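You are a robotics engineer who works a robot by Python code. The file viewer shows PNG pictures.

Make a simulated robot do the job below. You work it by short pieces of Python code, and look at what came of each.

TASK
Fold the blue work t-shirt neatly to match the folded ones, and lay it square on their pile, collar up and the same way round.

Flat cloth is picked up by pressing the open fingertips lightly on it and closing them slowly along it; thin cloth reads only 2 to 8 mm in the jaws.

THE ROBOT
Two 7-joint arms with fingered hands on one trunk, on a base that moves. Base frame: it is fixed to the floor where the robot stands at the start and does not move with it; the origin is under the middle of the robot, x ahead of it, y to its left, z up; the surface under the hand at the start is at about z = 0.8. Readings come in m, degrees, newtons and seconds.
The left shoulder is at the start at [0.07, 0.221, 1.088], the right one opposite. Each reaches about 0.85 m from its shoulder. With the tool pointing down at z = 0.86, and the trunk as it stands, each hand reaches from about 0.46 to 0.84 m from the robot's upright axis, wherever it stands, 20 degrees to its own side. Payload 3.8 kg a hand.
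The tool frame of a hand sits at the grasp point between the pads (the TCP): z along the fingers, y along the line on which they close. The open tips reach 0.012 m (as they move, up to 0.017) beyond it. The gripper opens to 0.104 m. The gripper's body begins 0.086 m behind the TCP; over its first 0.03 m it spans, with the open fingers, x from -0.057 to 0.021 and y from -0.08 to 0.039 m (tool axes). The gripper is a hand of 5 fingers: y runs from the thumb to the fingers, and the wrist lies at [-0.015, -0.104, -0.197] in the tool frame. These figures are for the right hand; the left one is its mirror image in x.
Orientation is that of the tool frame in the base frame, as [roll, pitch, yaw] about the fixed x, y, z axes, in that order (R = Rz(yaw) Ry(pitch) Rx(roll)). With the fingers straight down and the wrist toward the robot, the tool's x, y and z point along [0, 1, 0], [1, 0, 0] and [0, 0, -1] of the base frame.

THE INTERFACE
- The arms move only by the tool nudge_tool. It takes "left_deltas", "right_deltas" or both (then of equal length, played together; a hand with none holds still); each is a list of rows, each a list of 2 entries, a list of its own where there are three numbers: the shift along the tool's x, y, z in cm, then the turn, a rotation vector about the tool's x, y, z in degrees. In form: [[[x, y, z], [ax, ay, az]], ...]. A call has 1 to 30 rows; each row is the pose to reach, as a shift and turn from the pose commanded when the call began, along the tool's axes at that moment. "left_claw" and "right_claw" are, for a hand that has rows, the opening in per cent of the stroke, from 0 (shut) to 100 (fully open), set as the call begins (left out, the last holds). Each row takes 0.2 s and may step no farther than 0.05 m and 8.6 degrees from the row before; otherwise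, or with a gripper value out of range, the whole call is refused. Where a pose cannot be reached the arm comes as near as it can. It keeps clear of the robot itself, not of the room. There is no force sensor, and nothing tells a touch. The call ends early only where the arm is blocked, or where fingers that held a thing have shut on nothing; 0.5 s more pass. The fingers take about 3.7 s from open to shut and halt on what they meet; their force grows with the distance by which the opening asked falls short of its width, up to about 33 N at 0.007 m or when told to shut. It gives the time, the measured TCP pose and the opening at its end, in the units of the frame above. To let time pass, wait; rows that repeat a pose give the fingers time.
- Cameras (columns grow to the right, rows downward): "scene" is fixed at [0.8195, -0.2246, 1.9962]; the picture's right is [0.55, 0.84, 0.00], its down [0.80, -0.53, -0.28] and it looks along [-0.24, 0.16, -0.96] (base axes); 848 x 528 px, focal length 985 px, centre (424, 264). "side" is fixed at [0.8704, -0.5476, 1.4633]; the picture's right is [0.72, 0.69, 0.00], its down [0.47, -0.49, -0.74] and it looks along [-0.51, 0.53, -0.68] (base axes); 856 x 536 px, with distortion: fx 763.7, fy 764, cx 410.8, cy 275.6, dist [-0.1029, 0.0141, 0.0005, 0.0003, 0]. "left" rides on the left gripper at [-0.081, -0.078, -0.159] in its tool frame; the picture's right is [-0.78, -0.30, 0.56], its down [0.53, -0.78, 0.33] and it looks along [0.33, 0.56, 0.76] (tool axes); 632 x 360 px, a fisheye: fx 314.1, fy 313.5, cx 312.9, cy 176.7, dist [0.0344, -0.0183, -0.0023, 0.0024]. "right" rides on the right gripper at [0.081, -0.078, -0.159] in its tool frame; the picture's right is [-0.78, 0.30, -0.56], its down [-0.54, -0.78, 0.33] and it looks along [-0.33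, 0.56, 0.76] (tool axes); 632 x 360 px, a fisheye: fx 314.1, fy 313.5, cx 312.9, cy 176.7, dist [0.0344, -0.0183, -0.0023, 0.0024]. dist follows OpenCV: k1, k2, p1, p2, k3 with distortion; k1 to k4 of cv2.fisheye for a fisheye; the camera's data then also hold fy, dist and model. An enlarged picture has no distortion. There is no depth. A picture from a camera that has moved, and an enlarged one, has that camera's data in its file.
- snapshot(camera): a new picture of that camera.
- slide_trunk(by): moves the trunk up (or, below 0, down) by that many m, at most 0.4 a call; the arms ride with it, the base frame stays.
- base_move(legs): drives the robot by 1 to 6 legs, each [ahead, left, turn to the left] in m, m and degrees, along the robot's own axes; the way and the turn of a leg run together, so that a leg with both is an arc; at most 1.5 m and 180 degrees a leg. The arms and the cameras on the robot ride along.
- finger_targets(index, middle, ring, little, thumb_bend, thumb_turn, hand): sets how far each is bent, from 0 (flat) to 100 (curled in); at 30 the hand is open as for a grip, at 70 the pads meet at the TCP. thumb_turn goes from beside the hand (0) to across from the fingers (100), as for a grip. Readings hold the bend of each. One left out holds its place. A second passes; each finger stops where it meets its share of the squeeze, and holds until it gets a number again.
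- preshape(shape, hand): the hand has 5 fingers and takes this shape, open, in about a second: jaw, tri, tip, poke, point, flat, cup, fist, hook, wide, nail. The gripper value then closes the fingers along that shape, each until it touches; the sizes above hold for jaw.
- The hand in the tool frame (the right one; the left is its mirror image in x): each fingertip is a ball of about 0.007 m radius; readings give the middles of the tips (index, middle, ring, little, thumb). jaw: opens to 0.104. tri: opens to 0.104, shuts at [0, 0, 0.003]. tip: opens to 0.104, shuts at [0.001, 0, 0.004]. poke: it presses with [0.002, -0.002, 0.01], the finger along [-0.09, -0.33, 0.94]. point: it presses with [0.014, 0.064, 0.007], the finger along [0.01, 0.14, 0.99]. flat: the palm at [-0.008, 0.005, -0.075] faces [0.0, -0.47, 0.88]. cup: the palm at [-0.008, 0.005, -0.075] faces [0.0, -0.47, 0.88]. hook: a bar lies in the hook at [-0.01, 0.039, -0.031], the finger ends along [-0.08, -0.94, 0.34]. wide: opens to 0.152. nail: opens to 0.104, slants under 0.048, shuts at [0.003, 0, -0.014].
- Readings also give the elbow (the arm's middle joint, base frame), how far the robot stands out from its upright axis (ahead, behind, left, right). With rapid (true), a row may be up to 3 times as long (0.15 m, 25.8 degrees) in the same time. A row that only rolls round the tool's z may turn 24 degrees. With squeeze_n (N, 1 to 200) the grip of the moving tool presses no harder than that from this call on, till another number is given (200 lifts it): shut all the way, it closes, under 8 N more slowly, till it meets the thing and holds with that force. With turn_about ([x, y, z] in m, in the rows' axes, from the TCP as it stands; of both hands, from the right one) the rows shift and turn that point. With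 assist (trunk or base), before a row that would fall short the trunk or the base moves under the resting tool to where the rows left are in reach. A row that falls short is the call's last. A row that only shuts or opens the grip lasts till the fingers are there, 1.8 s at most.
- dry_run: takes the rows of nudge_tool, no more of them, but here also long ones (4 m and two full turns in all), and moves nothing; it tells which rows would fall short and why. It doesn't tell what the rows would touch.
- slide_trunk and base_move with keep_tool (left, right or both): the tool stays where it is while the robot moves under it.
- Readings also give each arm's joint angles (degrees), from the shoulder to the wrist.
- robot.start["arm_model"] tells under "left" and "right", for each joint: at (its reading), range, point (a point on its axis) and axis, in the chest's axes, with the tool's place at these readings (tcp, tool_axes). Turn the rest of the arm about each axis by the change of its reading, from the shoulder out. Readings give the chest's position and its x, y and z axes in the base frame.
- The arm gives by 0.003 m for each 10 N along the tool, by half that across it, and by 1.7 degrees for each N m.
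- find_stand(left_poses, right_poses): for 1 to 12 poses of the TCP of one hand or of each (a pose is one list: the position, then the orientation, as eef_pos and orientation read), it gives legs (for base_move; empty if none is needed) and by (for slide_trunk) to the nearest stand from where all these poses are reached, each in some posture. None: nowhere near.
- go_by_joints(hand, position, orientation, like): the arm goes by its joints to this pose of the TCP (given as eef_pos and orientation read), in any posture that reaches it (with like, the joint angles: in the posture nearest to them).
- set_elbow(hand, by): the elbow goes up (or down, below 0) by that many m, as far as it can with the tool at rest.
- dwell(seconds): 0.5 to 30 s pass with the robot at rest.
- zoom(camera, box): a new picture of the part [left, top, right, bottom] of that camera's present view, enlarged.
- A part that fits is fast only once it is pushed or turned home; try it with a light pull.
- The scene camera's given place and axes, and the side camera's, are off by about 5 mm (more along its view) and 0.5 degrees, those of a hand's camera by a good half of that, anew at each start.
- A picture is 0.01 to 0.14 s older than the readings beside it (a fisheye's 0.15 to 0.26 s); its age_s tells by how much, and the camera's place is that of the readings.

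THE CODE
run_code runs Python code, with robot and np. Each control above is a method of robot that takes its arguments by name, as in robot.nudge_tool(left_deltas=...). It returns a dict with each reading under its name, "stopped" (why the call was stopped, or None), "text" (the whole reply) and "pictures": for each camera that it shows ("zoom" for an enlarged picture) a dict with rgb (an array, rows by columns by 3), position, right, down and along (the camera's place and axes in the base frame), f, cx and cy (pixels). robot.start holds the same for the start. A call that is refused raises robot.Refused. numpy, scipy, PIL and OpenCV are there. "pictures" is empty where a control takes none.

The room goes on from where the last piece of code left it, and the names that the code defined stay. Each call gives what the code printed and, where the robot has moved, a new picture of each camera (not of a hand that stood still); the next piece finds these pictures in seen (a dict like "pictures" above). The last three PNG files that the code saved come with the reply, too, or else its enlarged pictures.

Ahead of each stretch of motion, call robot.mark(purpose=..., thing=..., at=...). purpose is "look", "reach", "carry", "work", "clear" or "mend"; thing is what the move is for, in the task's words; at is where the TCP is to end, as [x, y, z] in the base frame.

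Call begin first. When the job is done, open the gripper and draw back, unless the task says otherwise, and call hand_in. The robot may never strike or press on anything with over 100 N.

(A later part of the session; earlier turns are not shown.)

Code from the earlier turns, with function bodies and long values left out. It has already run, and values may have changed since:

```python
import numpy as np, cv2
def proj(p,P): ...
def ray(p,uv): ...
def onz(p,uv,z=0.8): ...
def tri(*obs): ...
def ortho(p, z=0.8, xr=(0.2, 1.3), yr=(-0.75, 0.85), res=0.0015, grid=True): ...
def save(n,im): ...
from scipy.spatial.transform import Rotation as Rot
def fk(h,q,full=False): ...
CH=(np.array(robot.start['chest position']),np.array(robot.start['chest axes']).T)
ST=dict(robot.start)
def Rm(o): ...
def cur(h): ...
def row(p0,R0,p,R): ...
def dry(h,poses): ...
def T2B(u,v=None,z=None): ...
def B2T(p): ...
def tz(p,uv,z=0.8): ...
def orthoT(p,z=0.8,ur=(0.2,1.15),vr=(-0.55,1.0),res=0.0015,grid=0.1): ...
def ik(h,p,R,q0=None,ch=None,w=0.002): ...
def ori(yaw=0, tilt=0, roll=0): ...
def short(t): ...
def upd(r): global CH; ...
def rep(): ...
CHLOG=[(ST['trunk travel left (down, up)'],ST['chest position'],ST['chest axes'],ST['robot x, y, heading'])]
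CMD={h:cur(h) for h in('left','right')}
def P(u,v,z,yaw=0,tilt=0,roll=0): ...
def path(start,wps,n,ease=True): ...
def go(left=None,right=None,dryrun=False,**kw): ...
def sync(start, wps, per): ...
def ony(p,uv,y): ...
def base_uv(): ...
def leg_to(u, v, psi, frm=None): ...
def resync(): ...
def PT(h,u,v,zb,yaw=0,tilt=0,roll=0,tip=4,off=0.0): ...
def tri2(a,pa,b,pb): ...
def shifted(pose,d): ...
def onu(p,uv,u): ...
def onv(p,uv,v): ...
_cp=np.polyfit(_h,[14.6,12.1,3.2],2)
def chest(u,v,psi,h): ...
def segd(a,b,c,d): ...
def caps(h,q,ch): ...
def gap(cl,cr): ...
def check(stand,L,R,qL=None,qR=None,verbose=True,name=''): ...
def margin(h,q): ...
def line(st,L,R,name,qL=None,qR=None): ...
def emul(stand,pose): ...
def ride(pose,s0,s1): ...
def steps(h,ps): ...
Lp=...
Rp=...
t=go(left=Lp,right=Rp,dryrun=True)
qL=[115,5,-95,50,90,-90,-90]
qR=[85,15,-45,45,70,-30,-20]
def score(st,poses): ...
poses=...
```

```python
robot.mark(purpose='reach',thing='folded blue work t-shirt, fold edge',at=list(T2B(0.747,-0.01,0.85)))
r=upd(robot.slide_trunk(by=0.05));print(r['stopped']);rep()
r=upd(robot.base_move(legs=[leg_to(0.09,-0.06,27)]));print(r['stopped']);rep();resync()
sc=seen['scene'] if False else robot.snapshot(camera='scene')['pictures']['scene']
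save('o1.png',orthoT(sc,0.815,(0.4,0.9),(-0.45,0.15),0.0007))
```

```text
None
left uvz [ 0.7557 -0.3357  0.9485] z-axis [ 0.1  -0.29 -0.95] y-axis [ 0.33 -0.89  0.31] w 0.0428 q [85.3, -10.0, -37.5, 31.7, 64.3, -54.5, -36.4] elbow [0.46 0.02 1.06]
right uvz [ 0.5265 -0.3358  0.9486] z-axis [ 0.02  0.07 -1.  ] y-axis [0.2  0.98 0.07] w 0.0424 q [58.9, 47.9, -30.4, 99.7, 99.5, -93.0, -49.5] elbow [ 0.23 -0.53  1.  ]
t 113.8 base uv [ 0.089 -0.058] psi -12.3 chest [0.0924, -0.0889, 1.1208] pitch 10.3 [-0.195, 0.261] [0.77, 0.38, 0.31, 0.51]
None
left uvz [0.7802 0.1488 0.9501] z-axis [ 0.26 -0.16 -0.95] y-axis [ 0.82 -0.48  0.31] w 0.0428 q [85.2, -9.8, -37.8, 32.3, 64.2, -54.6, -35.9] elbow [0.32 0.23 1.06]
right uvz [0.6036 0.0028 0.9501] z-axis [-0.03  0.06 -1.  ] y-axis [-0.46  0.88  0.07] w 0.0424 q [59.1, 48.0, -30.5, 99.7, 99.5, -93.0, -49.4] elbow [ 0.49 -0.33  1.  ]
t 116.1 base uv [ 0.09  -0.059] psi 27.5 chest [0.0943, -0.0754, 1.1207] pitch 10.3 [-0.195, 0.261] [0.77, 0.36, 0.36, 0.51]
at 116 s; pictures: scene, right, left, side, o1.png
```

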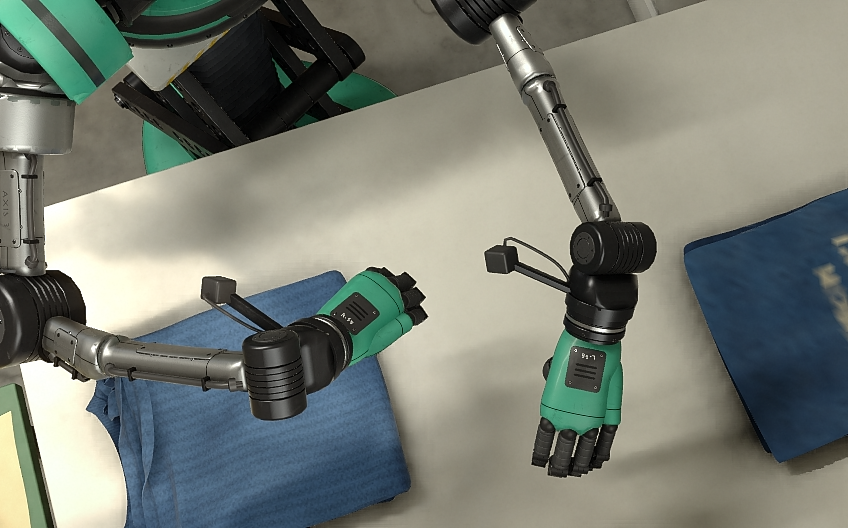

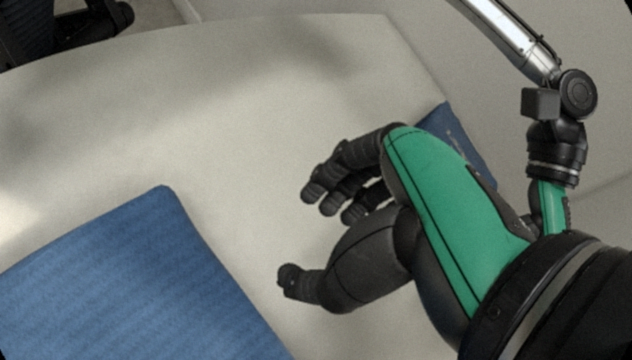

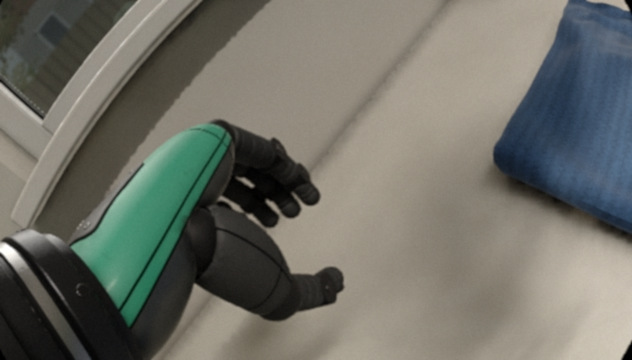

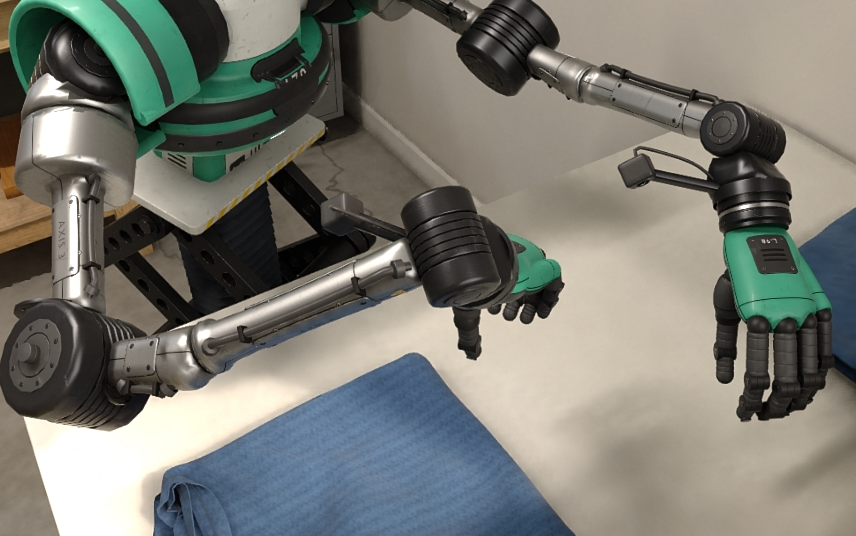

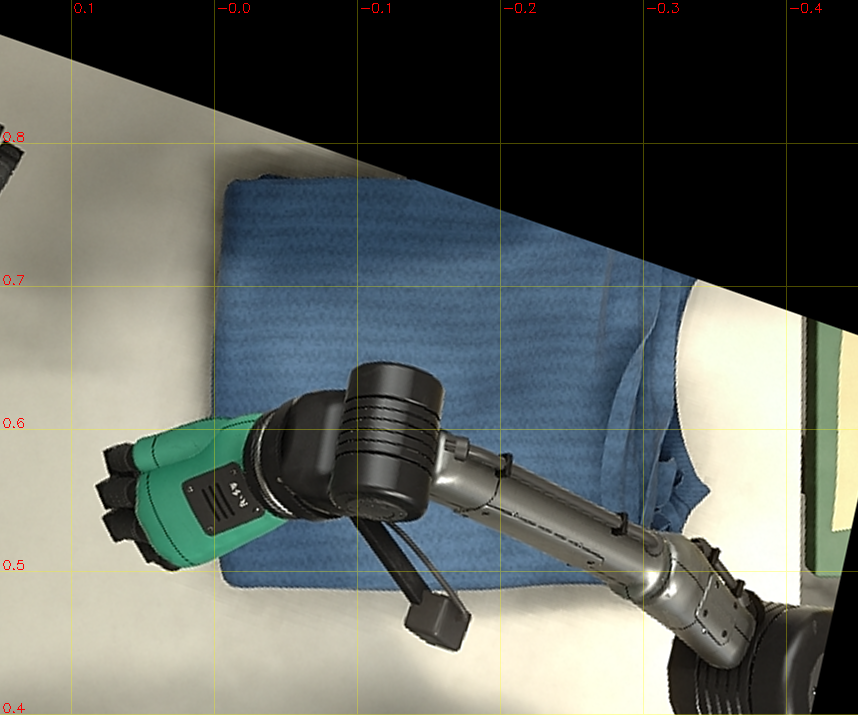

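```python
Lp=sync(CMD['left'],[P(0.67,0.16,0.945,-50,14),P(0.55,0.11,0.925,-75,10),P(0.519,-0.010,0.868,-90,8)],[4,4,6])
Rp=sync(CMD['right'],[P(0.68,-0.02,0.94,106,0),P(0.738,-0.025,0.915,95,-4),P(0.748,-0.016,0.868,88,-6)],[4,4,6])
print(steps('left',Lp),steps('right',Rp))
t=go(left=Lp+[P(0.519,-0.010,0.815,-90,8)],right=Rp+[P(0.748,-0.016,0.815,88,-6)],dryrun=True);print(t)
if 'every row' in t:
    r=go(left=Lp,right=Rp);rep()
    zl=robot.zoom(camera='left',box=[200,120,440,360])['pictures']['zoom']
    zr=robot.zoom(camera='right',box=[190,120,430,360])['pictures']['zoom']
    save('o1.png',orthoT(zl,0.815,(0.43,0.68),(-0.15,0.1),0.0005));save('o2.png',orthoT(zr,0.815,(0.62,0.87),(-0.15,0.1),0.0005))
    zd=robot.zoom(camera='side',box=[340,300,640,536])['pictures']['zoom'];save('o3.png',zd['rgb'])
```

```text
(np.float64(0.03805142137366951), np.float64(6.328236931424579)) (np.float64(0.022274148123880493), np.float64(3.094037138891217))
every row is in reach
left meas-cmd uvz mm [ 0.2  0.  -0.5]
right meas-cmd uvz mm [-0.2  0.  -0.3]
left uvz [ 0.5192 -0.01    0.8675] z-axis [ 0.   -0.14 -0.99] y-axis [ 0.   -0.99  0.14] w 0.0427 q [64.0, 5.1, -56.8, 85.3, 84.6, -82.6, -51.5] elbow [0.26 0.28 0.95]
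right uvz [ 0.7478 -0.016   0.8677] z-axis [-0.   -0.1  -0.99] y-axis [ 0.04  0.99 -0.1 ] w 0.0424 q [64.8, 42.1, -37.7, 74.2, 78.5, -83.4, -43.4] elbow [ 0.51 -0.3   1.  ]
t 119.5 base uv [ 0.09  -0.059] psi 27.5 chest [0.0942, -0.0749, 1.1208] pitch 10.3 [-0.195, 0.261] [0.68, 0.36, 0.36, 0.48]
at 120 s; pictures: scene, right, left, side, o1.png, o2.png, o3.png
```

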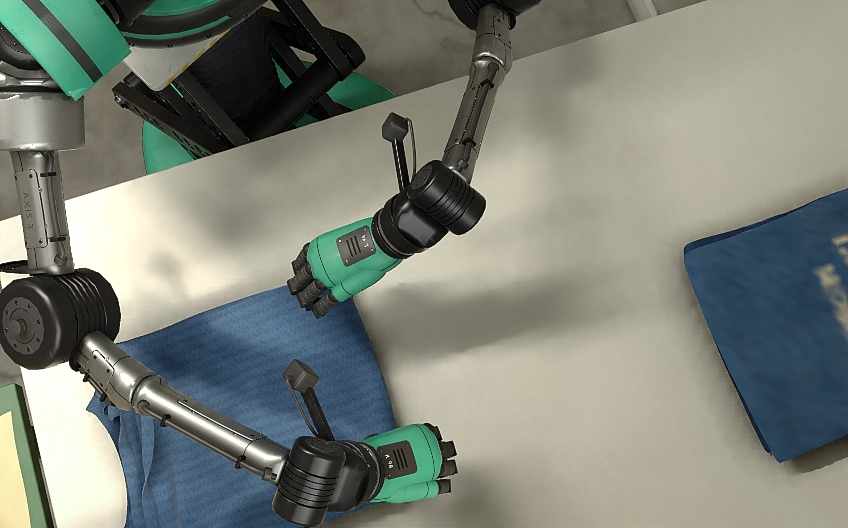

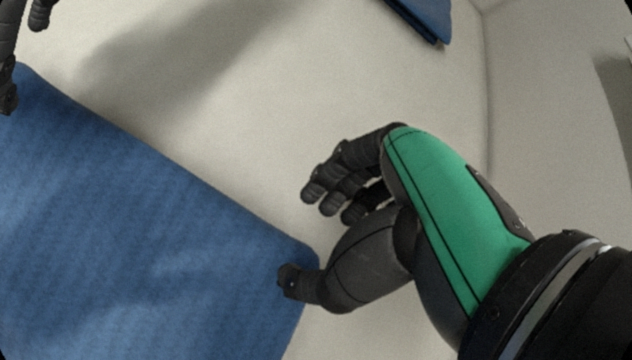

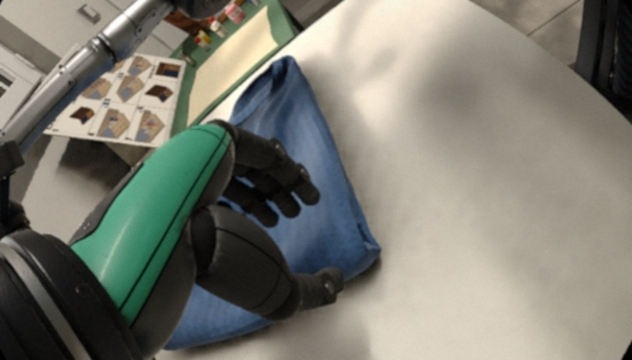

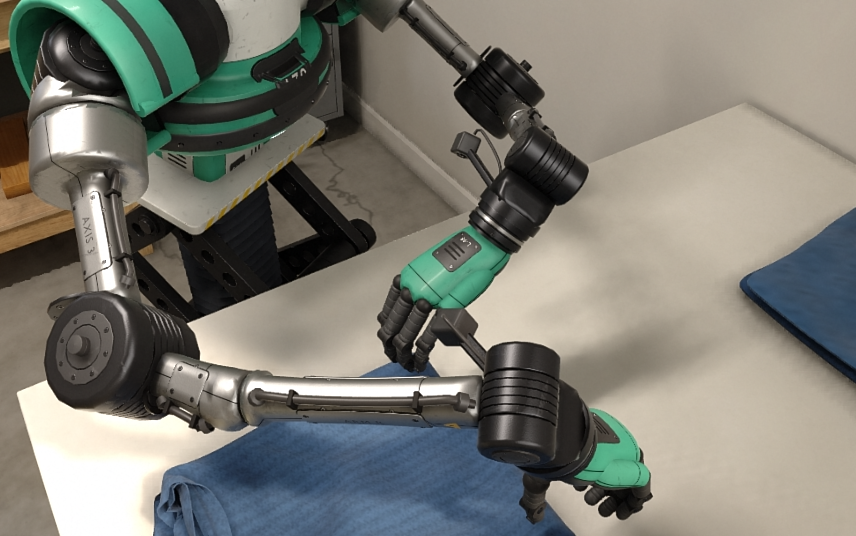

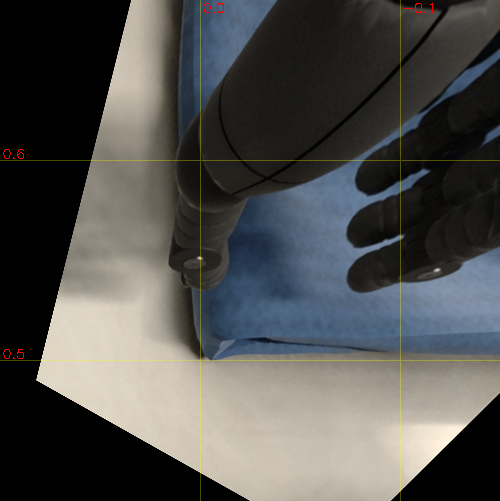

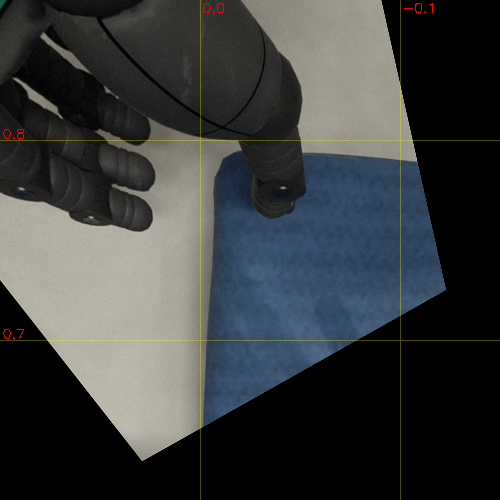

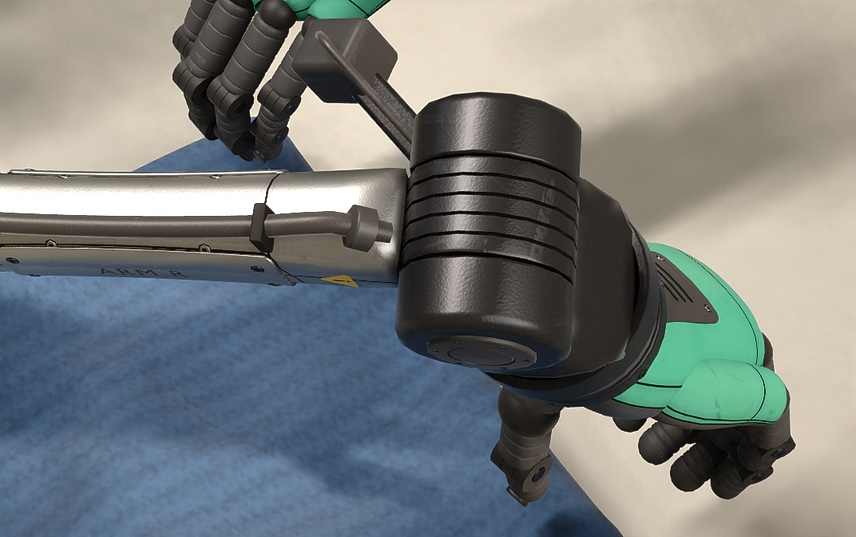

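```python
CHLOG.append((ST['trunk travel left (down, up)'],ST['chest position'],ST['chest axes'],ST['robot x, y, heading']))
sP=(0.09,-0.059,27.5,0.022)
print(chest(*sP)[0],CH[0],np.polyval(_cp,0.022))
# use the measured chest, carried to other stands
_b0=base_uv();_CH0=(CH[0].copy(),CH[1].copy())
def chest2(u,v,psi,h=None):
    M=Rot.from_euler('z',psi-_b0[1],degrees=True).as_matrix()
    return (T2B(u,v,0)+M@(_CH0[0]-T2B(_b0[0][0],_b0[0][1],0)),M@_CH0[1])
chest=chest2
Lu=[P(0.527,-0.02,0.82,-90,8),P(0.527,-0.02,0.86,-90,5),P(0.535,0.0,0.97,-95,-20),P(0.545,0.05,1.10,-105,-50),P(0.555,0.11,1.215,-112,-70)]
Ru=[P(0.755,-0.025,0.82,88,-6),P(0.755,-0.025,0.86,88,0),P(0.763,-0.005,0.97,80,20),P(0.773,0.045,1.10,72,40),P(0.783,0.105,1.215,66,52)]
print('lift',go(left=Lu,right=Ru,dryrun=True))
Lw_=[P(0.634,0.755,1.205,-118,-80),P(0.634,0.755,1.14,-118,-76),P(0.634,0.68,1.10,-110,-58),P(0.634,0.60,1.03,-102,-40)]
Rw_=[P(0.863,0.755,1.205,56,58),P(0.863,0.755,1.14,56,54),P(0.863,0.68,1.10,60,48),P(0.863,0.60,1.03,66,42)]
Ld=[P(0.634,0.52,0.95,-95,-25),P(0.634,0.435,0.87,-88,-15)];Rd=[P(0.863,0.52,0.95,72,35),P(0.863,0.435,0.87,76,30)]
for W in [(0.10,0.30,38),(0.105,0.32,34),(0.11,0.34,31),(0.11,0.36,28)]:
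    print(W,go(left=Lu+[emul(W,p) for p in Lw_+Ld],right=Ru+[emul(W,p) for p in Rw_+Rd],dryrun=True)[:700])
```

```text
[ 0.09483729 -0.07379053  1.11972773] [ 0.0942 -0.0749  1.1208] 10.399652661064415
lift every row is in reach
(0.1, 0.3, 38) left hand would fall short: row 8, 9, 10, 11 (row 8: joint 2 at its end (1 is at the shoulder); short by 0.003 m and 1.0 degrees; the last pose is in reach with the trunk moved by -0.1 m; with assist the robot looks for a place from which the rows are in reach)
(0.105, 0.32, 34) every row is in reach
(0.11, 0.34, 31) every row is in reach
(0.11, 0.36, 28) every row is in reach
at 120 s; pictures: scene, side
```

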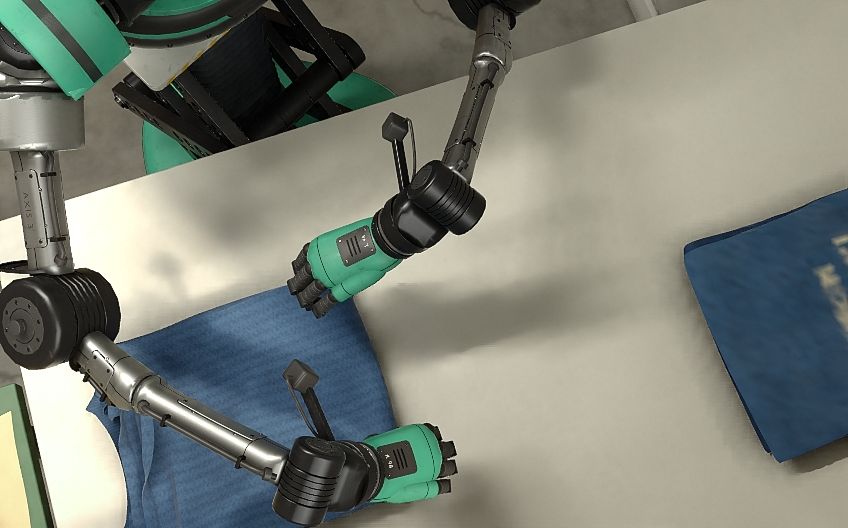

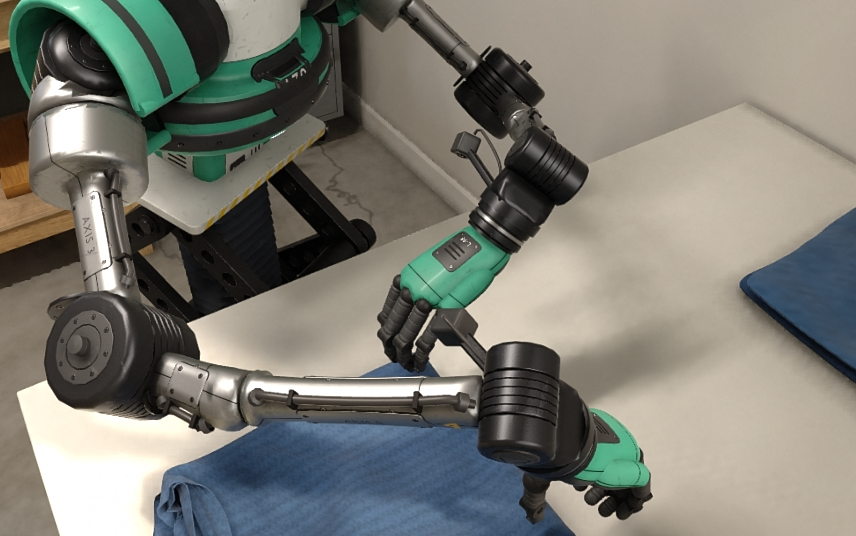

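```python
robot.mark(purpose='reach',thing='folded blue work t-shirt, fold edge',at=list(T2B(0.755,-0.013,0.817)))
Lp=sync(CMD['left'],[P(0.527,-0.005,0.838,-90,10),P(0.527,-0.005,0.8160,-90,10)],[3,3])
Rp=sync(CMD['right'],[P(0.755,-0.013,0.838,88,-8),P(0.755,-0.013,0.8160,88,-8)],[3,3])
r=go(left=Lp,right=Rp);rep()
zl=robot.zoom(camera='left',box=[230,150,430,350])['pictures']['zoom']
zr=robot.zoom(camera='right',box=[210,140,410,340])['pictures']['zoom']
zd=robot.zoom(camera='side',box=[340,300,640,536])['pictures']['zoom']
```

```text
left meas-cmd uvz mm [ 0.2  0.6 -0.3]
right meas-cmd uvz mm [-0.   0.5  0.8]
left uvz [ 0.5272 -0.0044  0.8157] z-axis [ 0.   -0.18 -0.98] y-axis [ 0.   -0.98  0.18] w 0.0429 q [59.6, 5.2, -57.4, 79.7, 84.3, -79.1, -59.9] elbow [0.25 0.27 0.94]
right uvz [ 0.755  -0.0125  0.8168] z-axis [-0.01 -0.14 -0.99] y-axis [ 0.04  0.99 -0.14] w 0.0427 q [63.2, 38.8, -39.8, 68.2, 75.6, -79.8, -47.0] elbow [ 0.5  -0.28  0.99]
t 121.9 base uv [ 0.09  -0.059] psi 27.5 chest [0.0938, -0.0752, 1.1208] pitch 10.3 [-0.195, 0.261] [0.68, 0.36, 0.36, 0.46]
at 122 s; pictures: scene, right, left, side, 257_zoom.png, 258_zoom.png, 259_zoom.png
```

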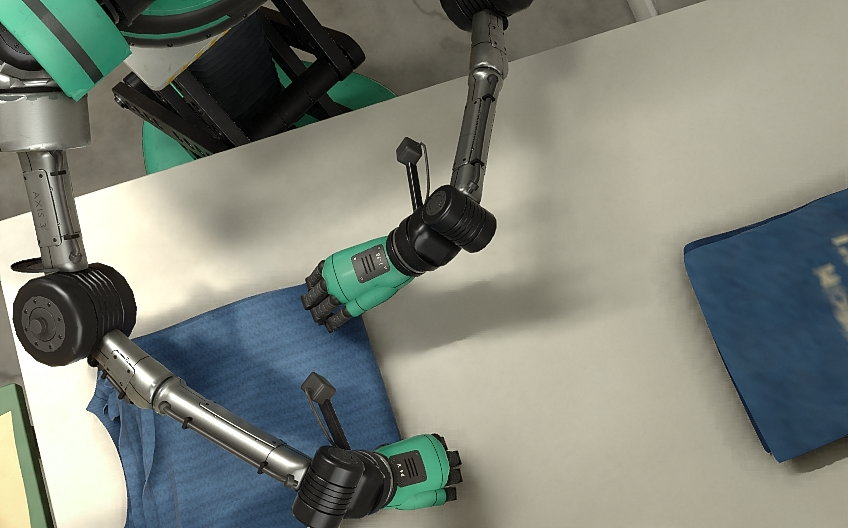

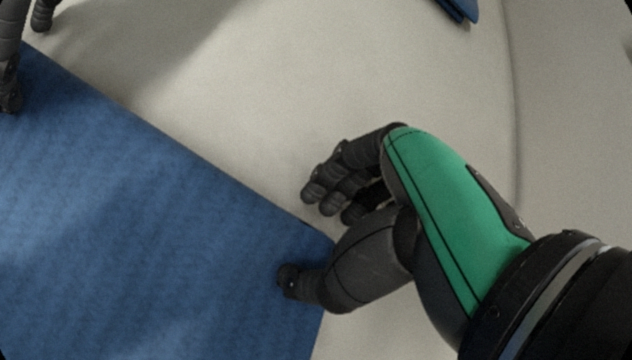

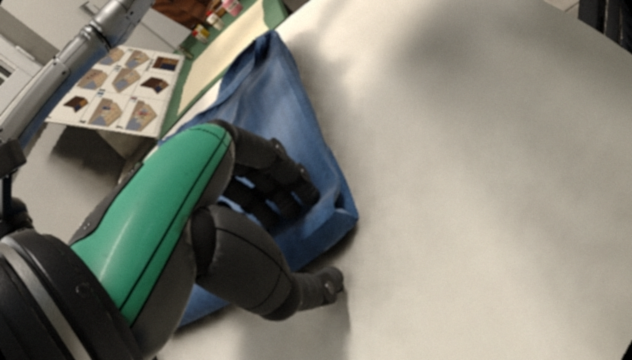

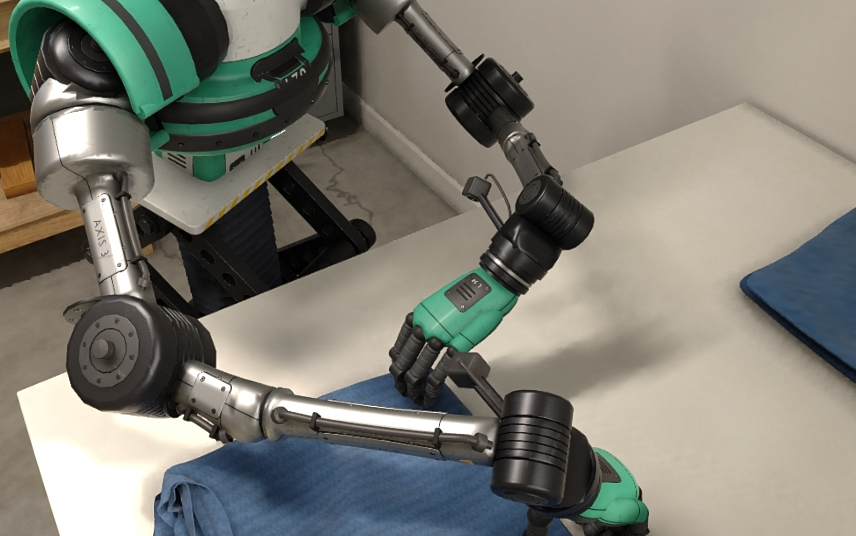

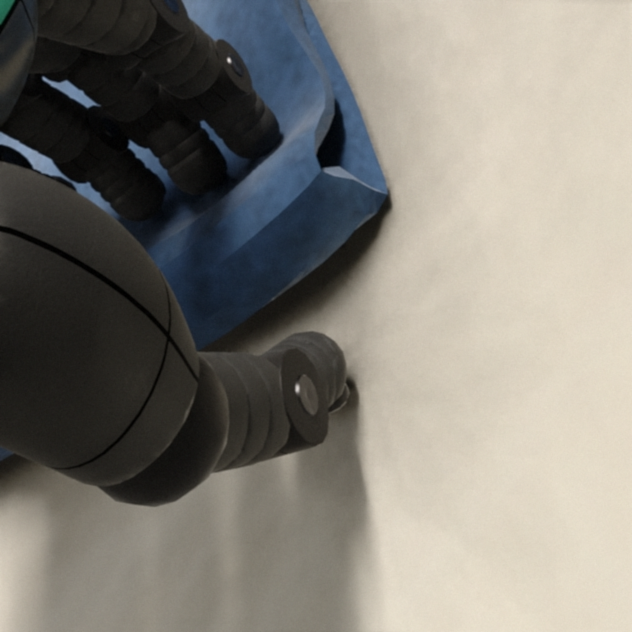

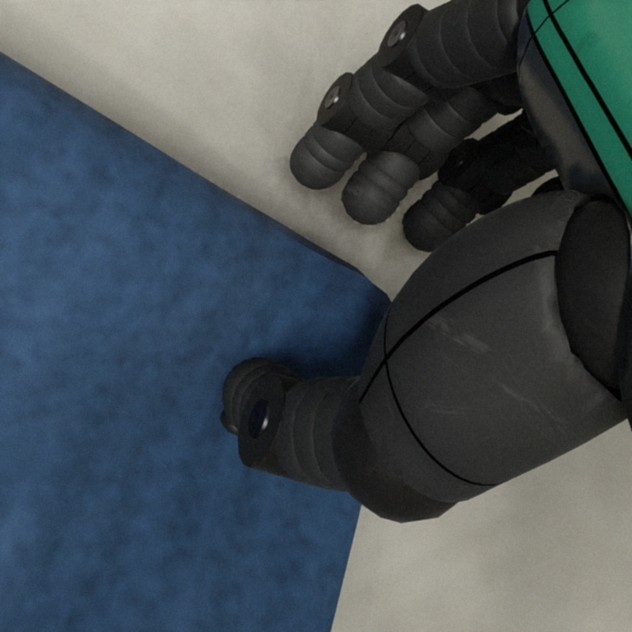

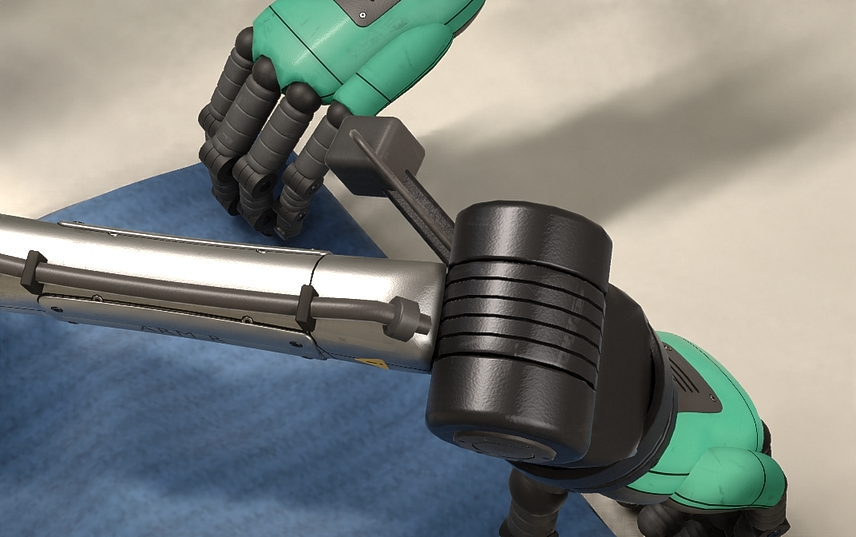

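```python
robot.mark(purpose='carry',thing='folded blue work t-shirt',at=list(T2B(0.863,0.435,0.87)))
f=np.clip(np.arange(1,10)/6.5,0,1)
Lp=[P(0.527,-0.005-0.015*k,0.8142,-90,10+5*k) for k in f];Rp=[P(0.755,-0.013-0.016*k,0.8148,88,-8) for k in f]
Lp+=sync(Lp[-1],[P(0.527,-0.023,0.835,-90,11),P(0.528,-0.026,0.875,-90,4)],[2,2]);Rp+=sync(Rp[-1],[P(0.755,-0.031,0.835,88,-5),P(0.756,-0.033,0.875,88,0)],[2,2])
r=go(left=Lp,right=Rp,left_claw=0,right_claw=0,squeeze_n=22);rep();print(ST['left_fingertips'],ST['right_fingertips'])
zl=robot.zoom(camera='left',box=[230,150,430,350])['pictures']['zoom']
zr=robot.zoom(camera='right',box=[180,130,410,340])['pictures']['zoom']
zd=robot.zoom(camera='side',box=[300,280,640,536])['pictures']['zoom']
```

```text
left meas-cmd uvz mm [ 0.1 -0.  -0.7]
right meas-cmd uvz mm [-0.6 -0.7 -0.1]
left uvz [ 0.5281 -0.026   0.8743] z-axis [ 0.   -0.07 -1.  ] y-axis [ 0.01 -1.    0.07] w 0.0 q [67.0, 0.8, -58.4, 82.1, 81.7, -84.0, -48.8] elbow [0.28 0.26 0.97]
right uvz [ 0.7554 -0.0337  0.8749] z-axis [-0.  0. -1.] y-axis [0.04 1.   0.  ] w 0.0 q [61.9, 45.5, -33.8, 74.5, 84.4, -80.8, -47.7] elbow [ 0.5  -0.32  1.  ]
t 125.0 base uv [ 0.09  -0.059] psi 27.5 chest [0.0942, -0.0755, 1.1208] pitch 10.3 [-0.195, 0.261] [0.67, 0.36, 0.36, 0.49]
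[[-0.0081, 0.0059, 0.005], [0.0102, 0.0084, 0.0038], [0.0279, 0.0016, 0.0007], [0.0422, 0.0006, -0.0118], [-0.0001, -0.0116, 0.0031]] [[0.0059, 0.0022, 0.004], [-0.0132, 0.0017, 0.0046], [-0.028, 0.0002, 0.0009], [-0.0435, 0.0014, -0.0119], [0.0013, -0.014, 0.003]]
at 125 s; pictures: scene, right, left, side, 262_zoom.png, 263_zoom.png, 264_zoom.png
```

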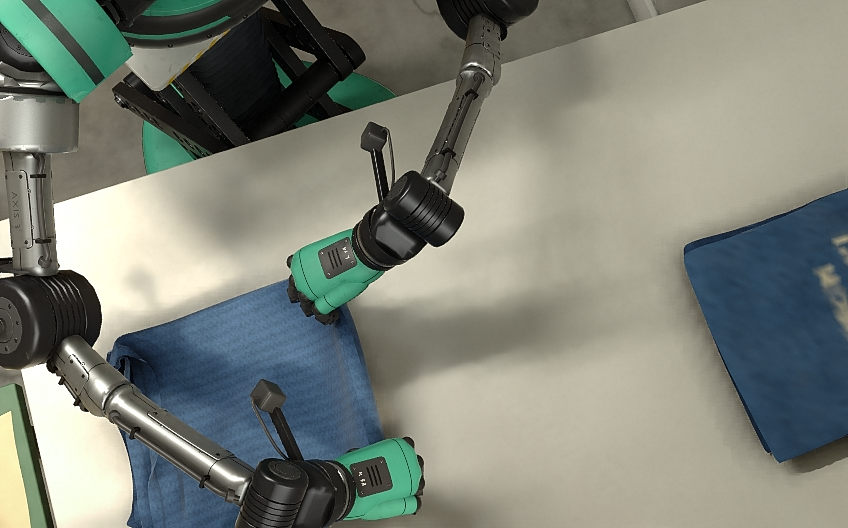

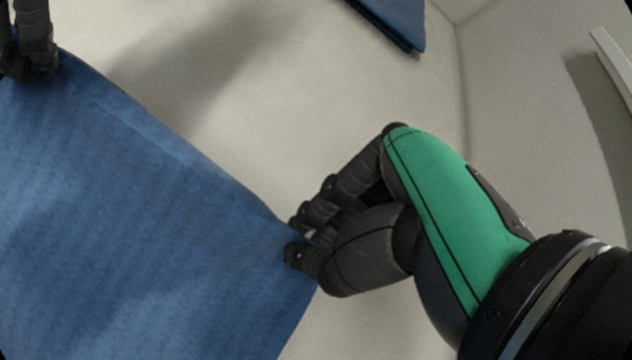

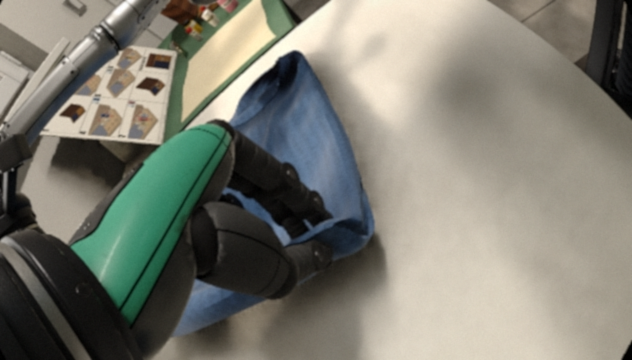

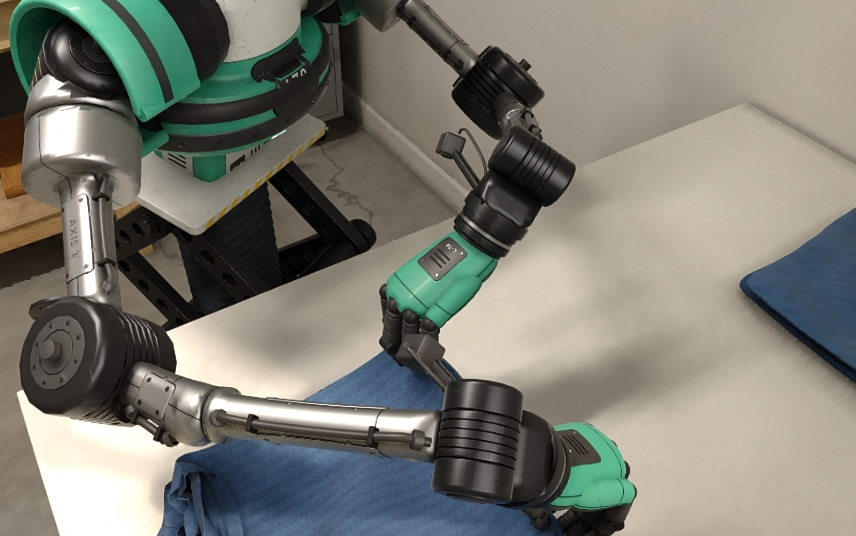

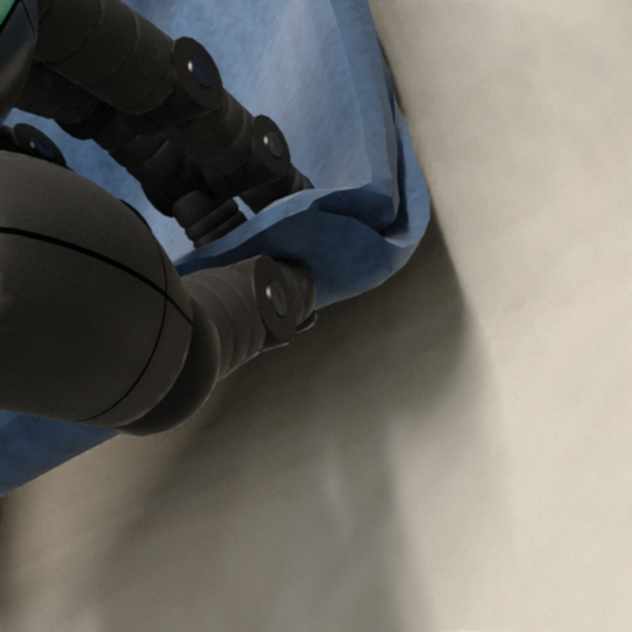

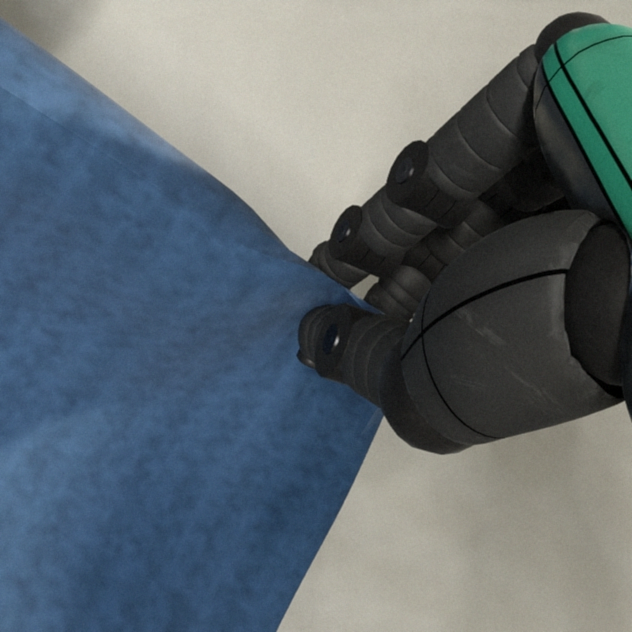

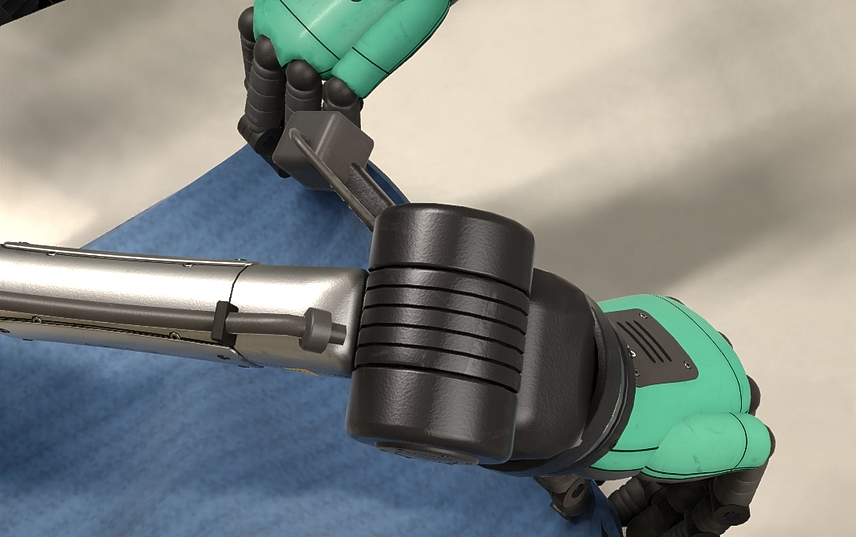

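```python
zr=robot.zoom(camera='right',box=[260,195,350,285])['pictures']['zoom']
zd=robot.zoom(camera='side',box=[480,450,640,536])['pictures']['zoom']
p,R=cur('right');uv=proj(seen['left'],p);print(uv)
zs=robot.zoom(camera='scene',box=[320,410,460,528])['pictures']['zoom']
print(ST['right_bend'],ST['left_bend'])
```

```text
[141.47558251 321.69915158]
[70.0, 71.0, 72.0, 72.0, 65.0, 100.0] [69.0, 69.0, 71.0, 72.0, 68.0, 100.0]
at 127 s; pictures: 266_zoom.png, 267_zoom.png, 268_zoom.png
```

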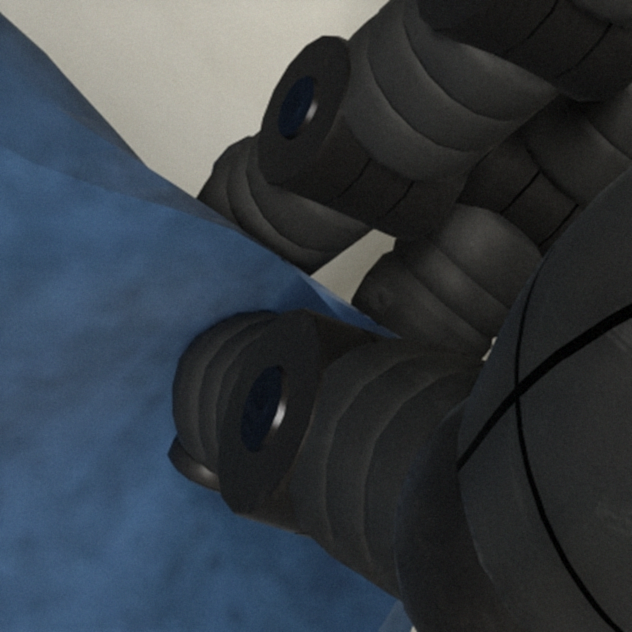

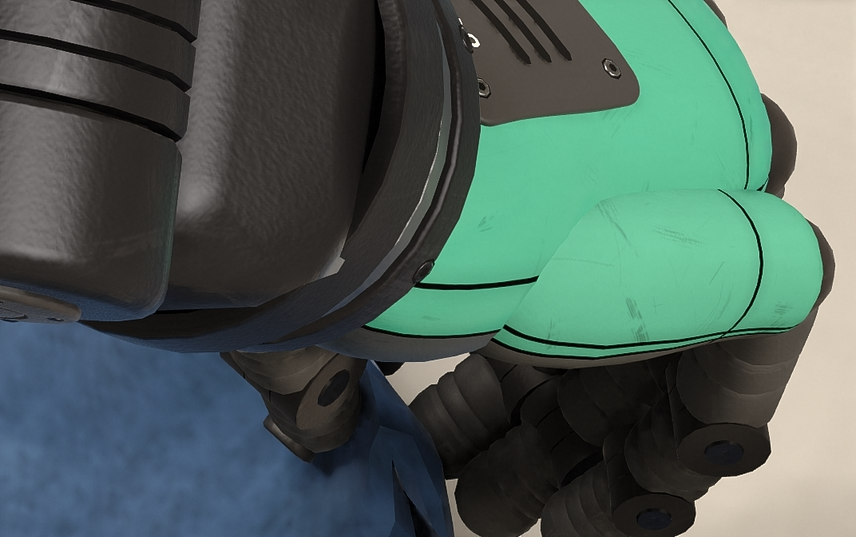

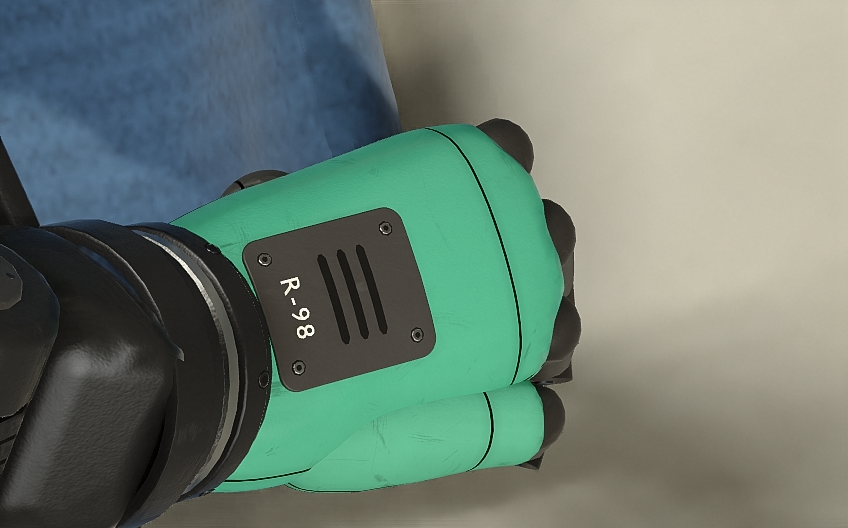

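```python
Lp=sync(CMD['left'],[P(0.533,-0.020,0.97,-95,-20),P(0.540,0.000,1.09,-103,-45)],[5,6])
Rp=sync(CMD['right'],[P(0.763,-0.025,0.97,81,20),P(0.771,-0.003,1.09,74,38)],[5,6])
print(steps('left',Lp),steps('right',Rp))
t=go(left=Lp,right=Rp,dryrun=True);print(t)
if 'every row' in t:
    r=go(left=Lp,right=Rp);rep();print(ST['left_fingertips'],ST['right_fingertips'],ST['left_bend'],ST['right_bend'])
    zl=robot.zoom(camera='left',box=[230,150,430,350])['pictures']['zoom']
    zr=robot.zoom(camera='right',box=[240,175,370,305])['pictures']['zoom']
```

```text
(np.float64(0.020949486882814426), np.float64(4.901564401852846)) (np.float64(0.02101581085168852), np.float64(4.235569958254187))
every row is in reach
left meas-cmd uvz mm [ 0.5  1.  -0.3]
right meas-cmd uvz mm [-0.2 -0.4 -0.3]
left uvz [5.4050e-01 1.0000e-03 1.0897e+00] z-axis [ 0.16  0.69 -0.71] y-axis [-0.16 -0.69 -0.71] w 0.0 q [129.4, -19.8, -89.4, 53.9, 111.1, -102.8, -55.6] elbow [0.31 0.16 1.24]
right uvz [ 0.7708 -0.0034  1.0897] z-axis [ 0.17  0.59 -0.79] y-axis [0.22 0.76 0.61] w 0.0 q [58.0, 49.2, -13.3, 87.9, 97.3, -62.3, -34.0] elbow [ 0.49 -0.35  1.  ]
t 129.5 base uv [ 0.09  -0.059] psi 27.5 chest [0.0945, -0.0753, 1.1206] pitch 10.3 [-0.195, 0.261] [0.67, 0.36, 0.36, 0.51]
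[[-0.0059, 0.005, 0.0048], [0.0095, 0.0069, 0.0036], [0.0282, 0.0009, 0.0011], [0.0422, 0.0006, -0.0118], [0.0, -0.0123, 0.0034]] [[0.0059, 0.0022, 0.004], [-0.0125, 0.0015, 0.0048], [-0.028, 0.0002, 0.0009], [-0.0435, 0.0014, -0.0119], [0.0013, -0.014, 0.003]] [69.0, 70.0, 71.0, 72.0, 68.0, 100.0] [70.0, 71.0, 72.0, 72.0, 66.0, 100.0]
at 130 s; pictures: scene, right, left, side, 271_zoom.png, 272_zoom.png
```

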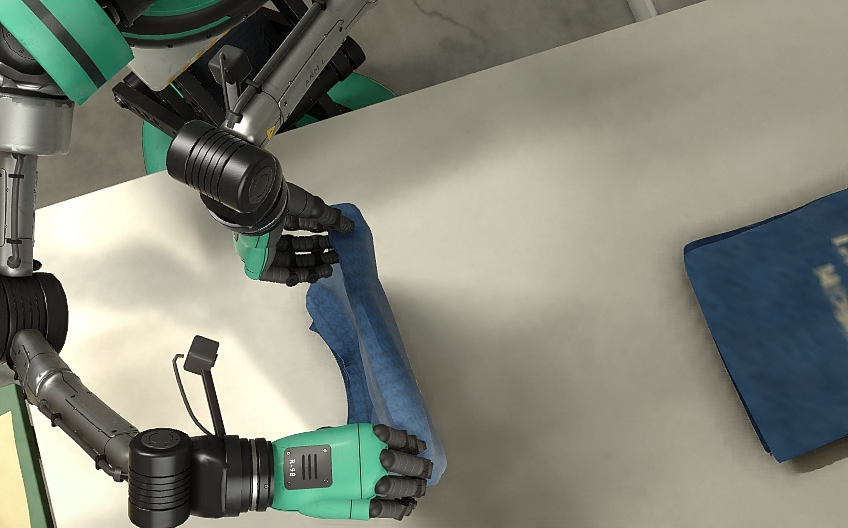

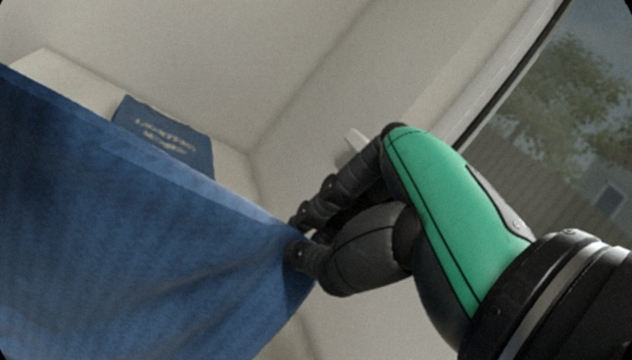

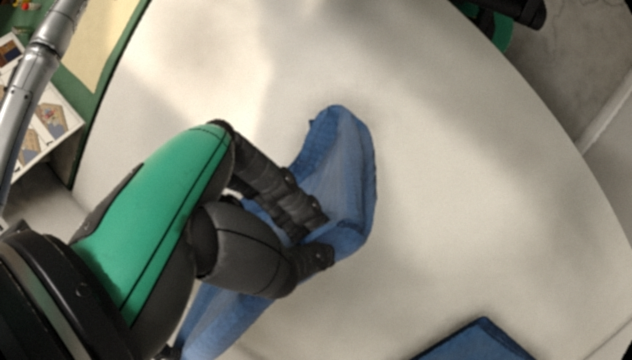

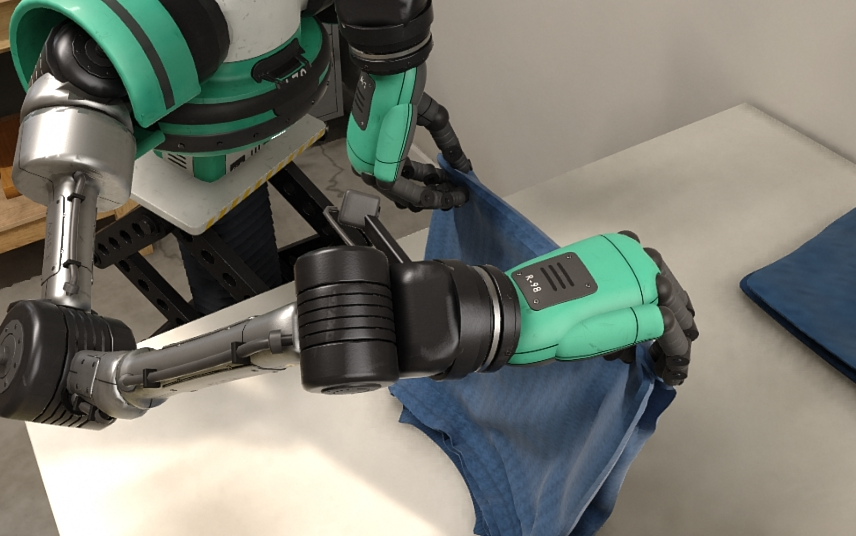

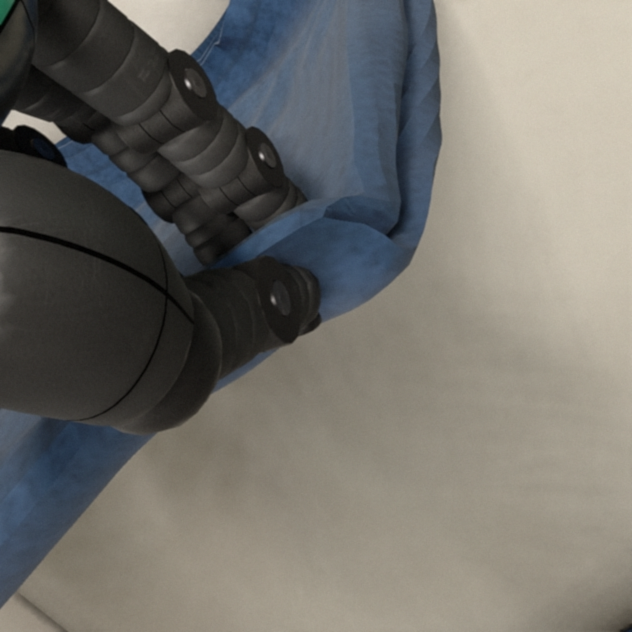

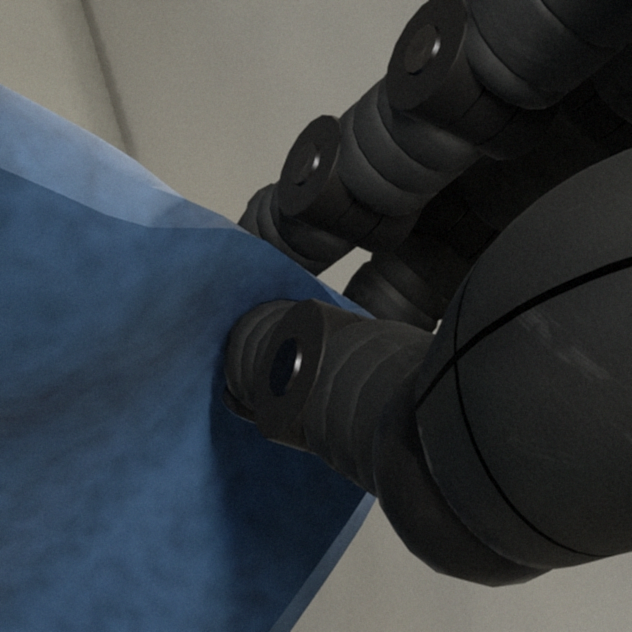

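```python
Lp=sync(CMD['left'],[P(0.548,0.05,1.16,-109,-62),P(0.555,0.12,1.205,-113,-72)],[4,5])
Rp=sync(CMD['right'],[P(0.779,0.040,1.16,69,48),P(0.785,0.095,1.205,64,54)],[4,5])
print(steps('left',Lp),steps('right',Rp))
t=go(left=Lp,right=Rp,dryrun=True);print(t)
if 'every row' in t:
    r=go(left=Lp,right=Rp);rep();print(ST['left_bend'],ST['right_bend'])
    W=(0.105,0.32,34);(bu,bv),ps=base_uv()
    for h in('left','right'): print(h,B2T(ride(cur(h),(bu,bv,ps),W)[0]).round(3),B2T(ride((np.array(ST[h+'_elbow']),np.eye(3)),(bu,bv,ps),W)[0]).round(3))
```

```text
(np.float64(0.023984938247730677), np.float64(4.505104468133564)) (np.float64(0.023354369352706916), np.float64(2.794374904945262))
every row is in reach
left meas-cmd uvz mm [ 0.1  0.9 -1.1]
right meas-cmd uvz mm [-0.1  0.3 -0.7]
left uvz [0.5551 0.1209 1.2039] z-axis [ 0.37  0.88 -0.31] y-axis [-0.12 -0.29 -0.95] w 0.0 q [141.6, -10.4, -95.0, 61.8, 97.9, -110.1, -75.1] elbow [0.27 0.19 1.3 ]
right uvz [0.7849 0.0953 1.2043] z-axis [ 0.36  0.73 -0.59] y-axis [0.26 0.53 0.81] w 0.0 q [70.8, 38.5, -21.5, 88.8, 77.3, -44.3, -14.9] elbow [ 0.52 -0.28  1.02]
t 134.0 base uv [ 0.09  -0.059] psi 27.5 chest [0.0945, -0.0756, 1.121] pitch 10.3 [-0.195, 0.261] [0.72, 0.36, 0.36, 0.47]
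[70.0, 70.0, 71.0, 72.0, 68.0, 100.0] [70.0, 71.0, 72.0, 72.0, 66.0, 100.0]
left [0.546 0.551 1.204] [0.255 0.588 1.298]
right [0.778 0.552 1.204] [0.556 0.146 1.022]
at 134 s; pictures: scene, right, left, side
```

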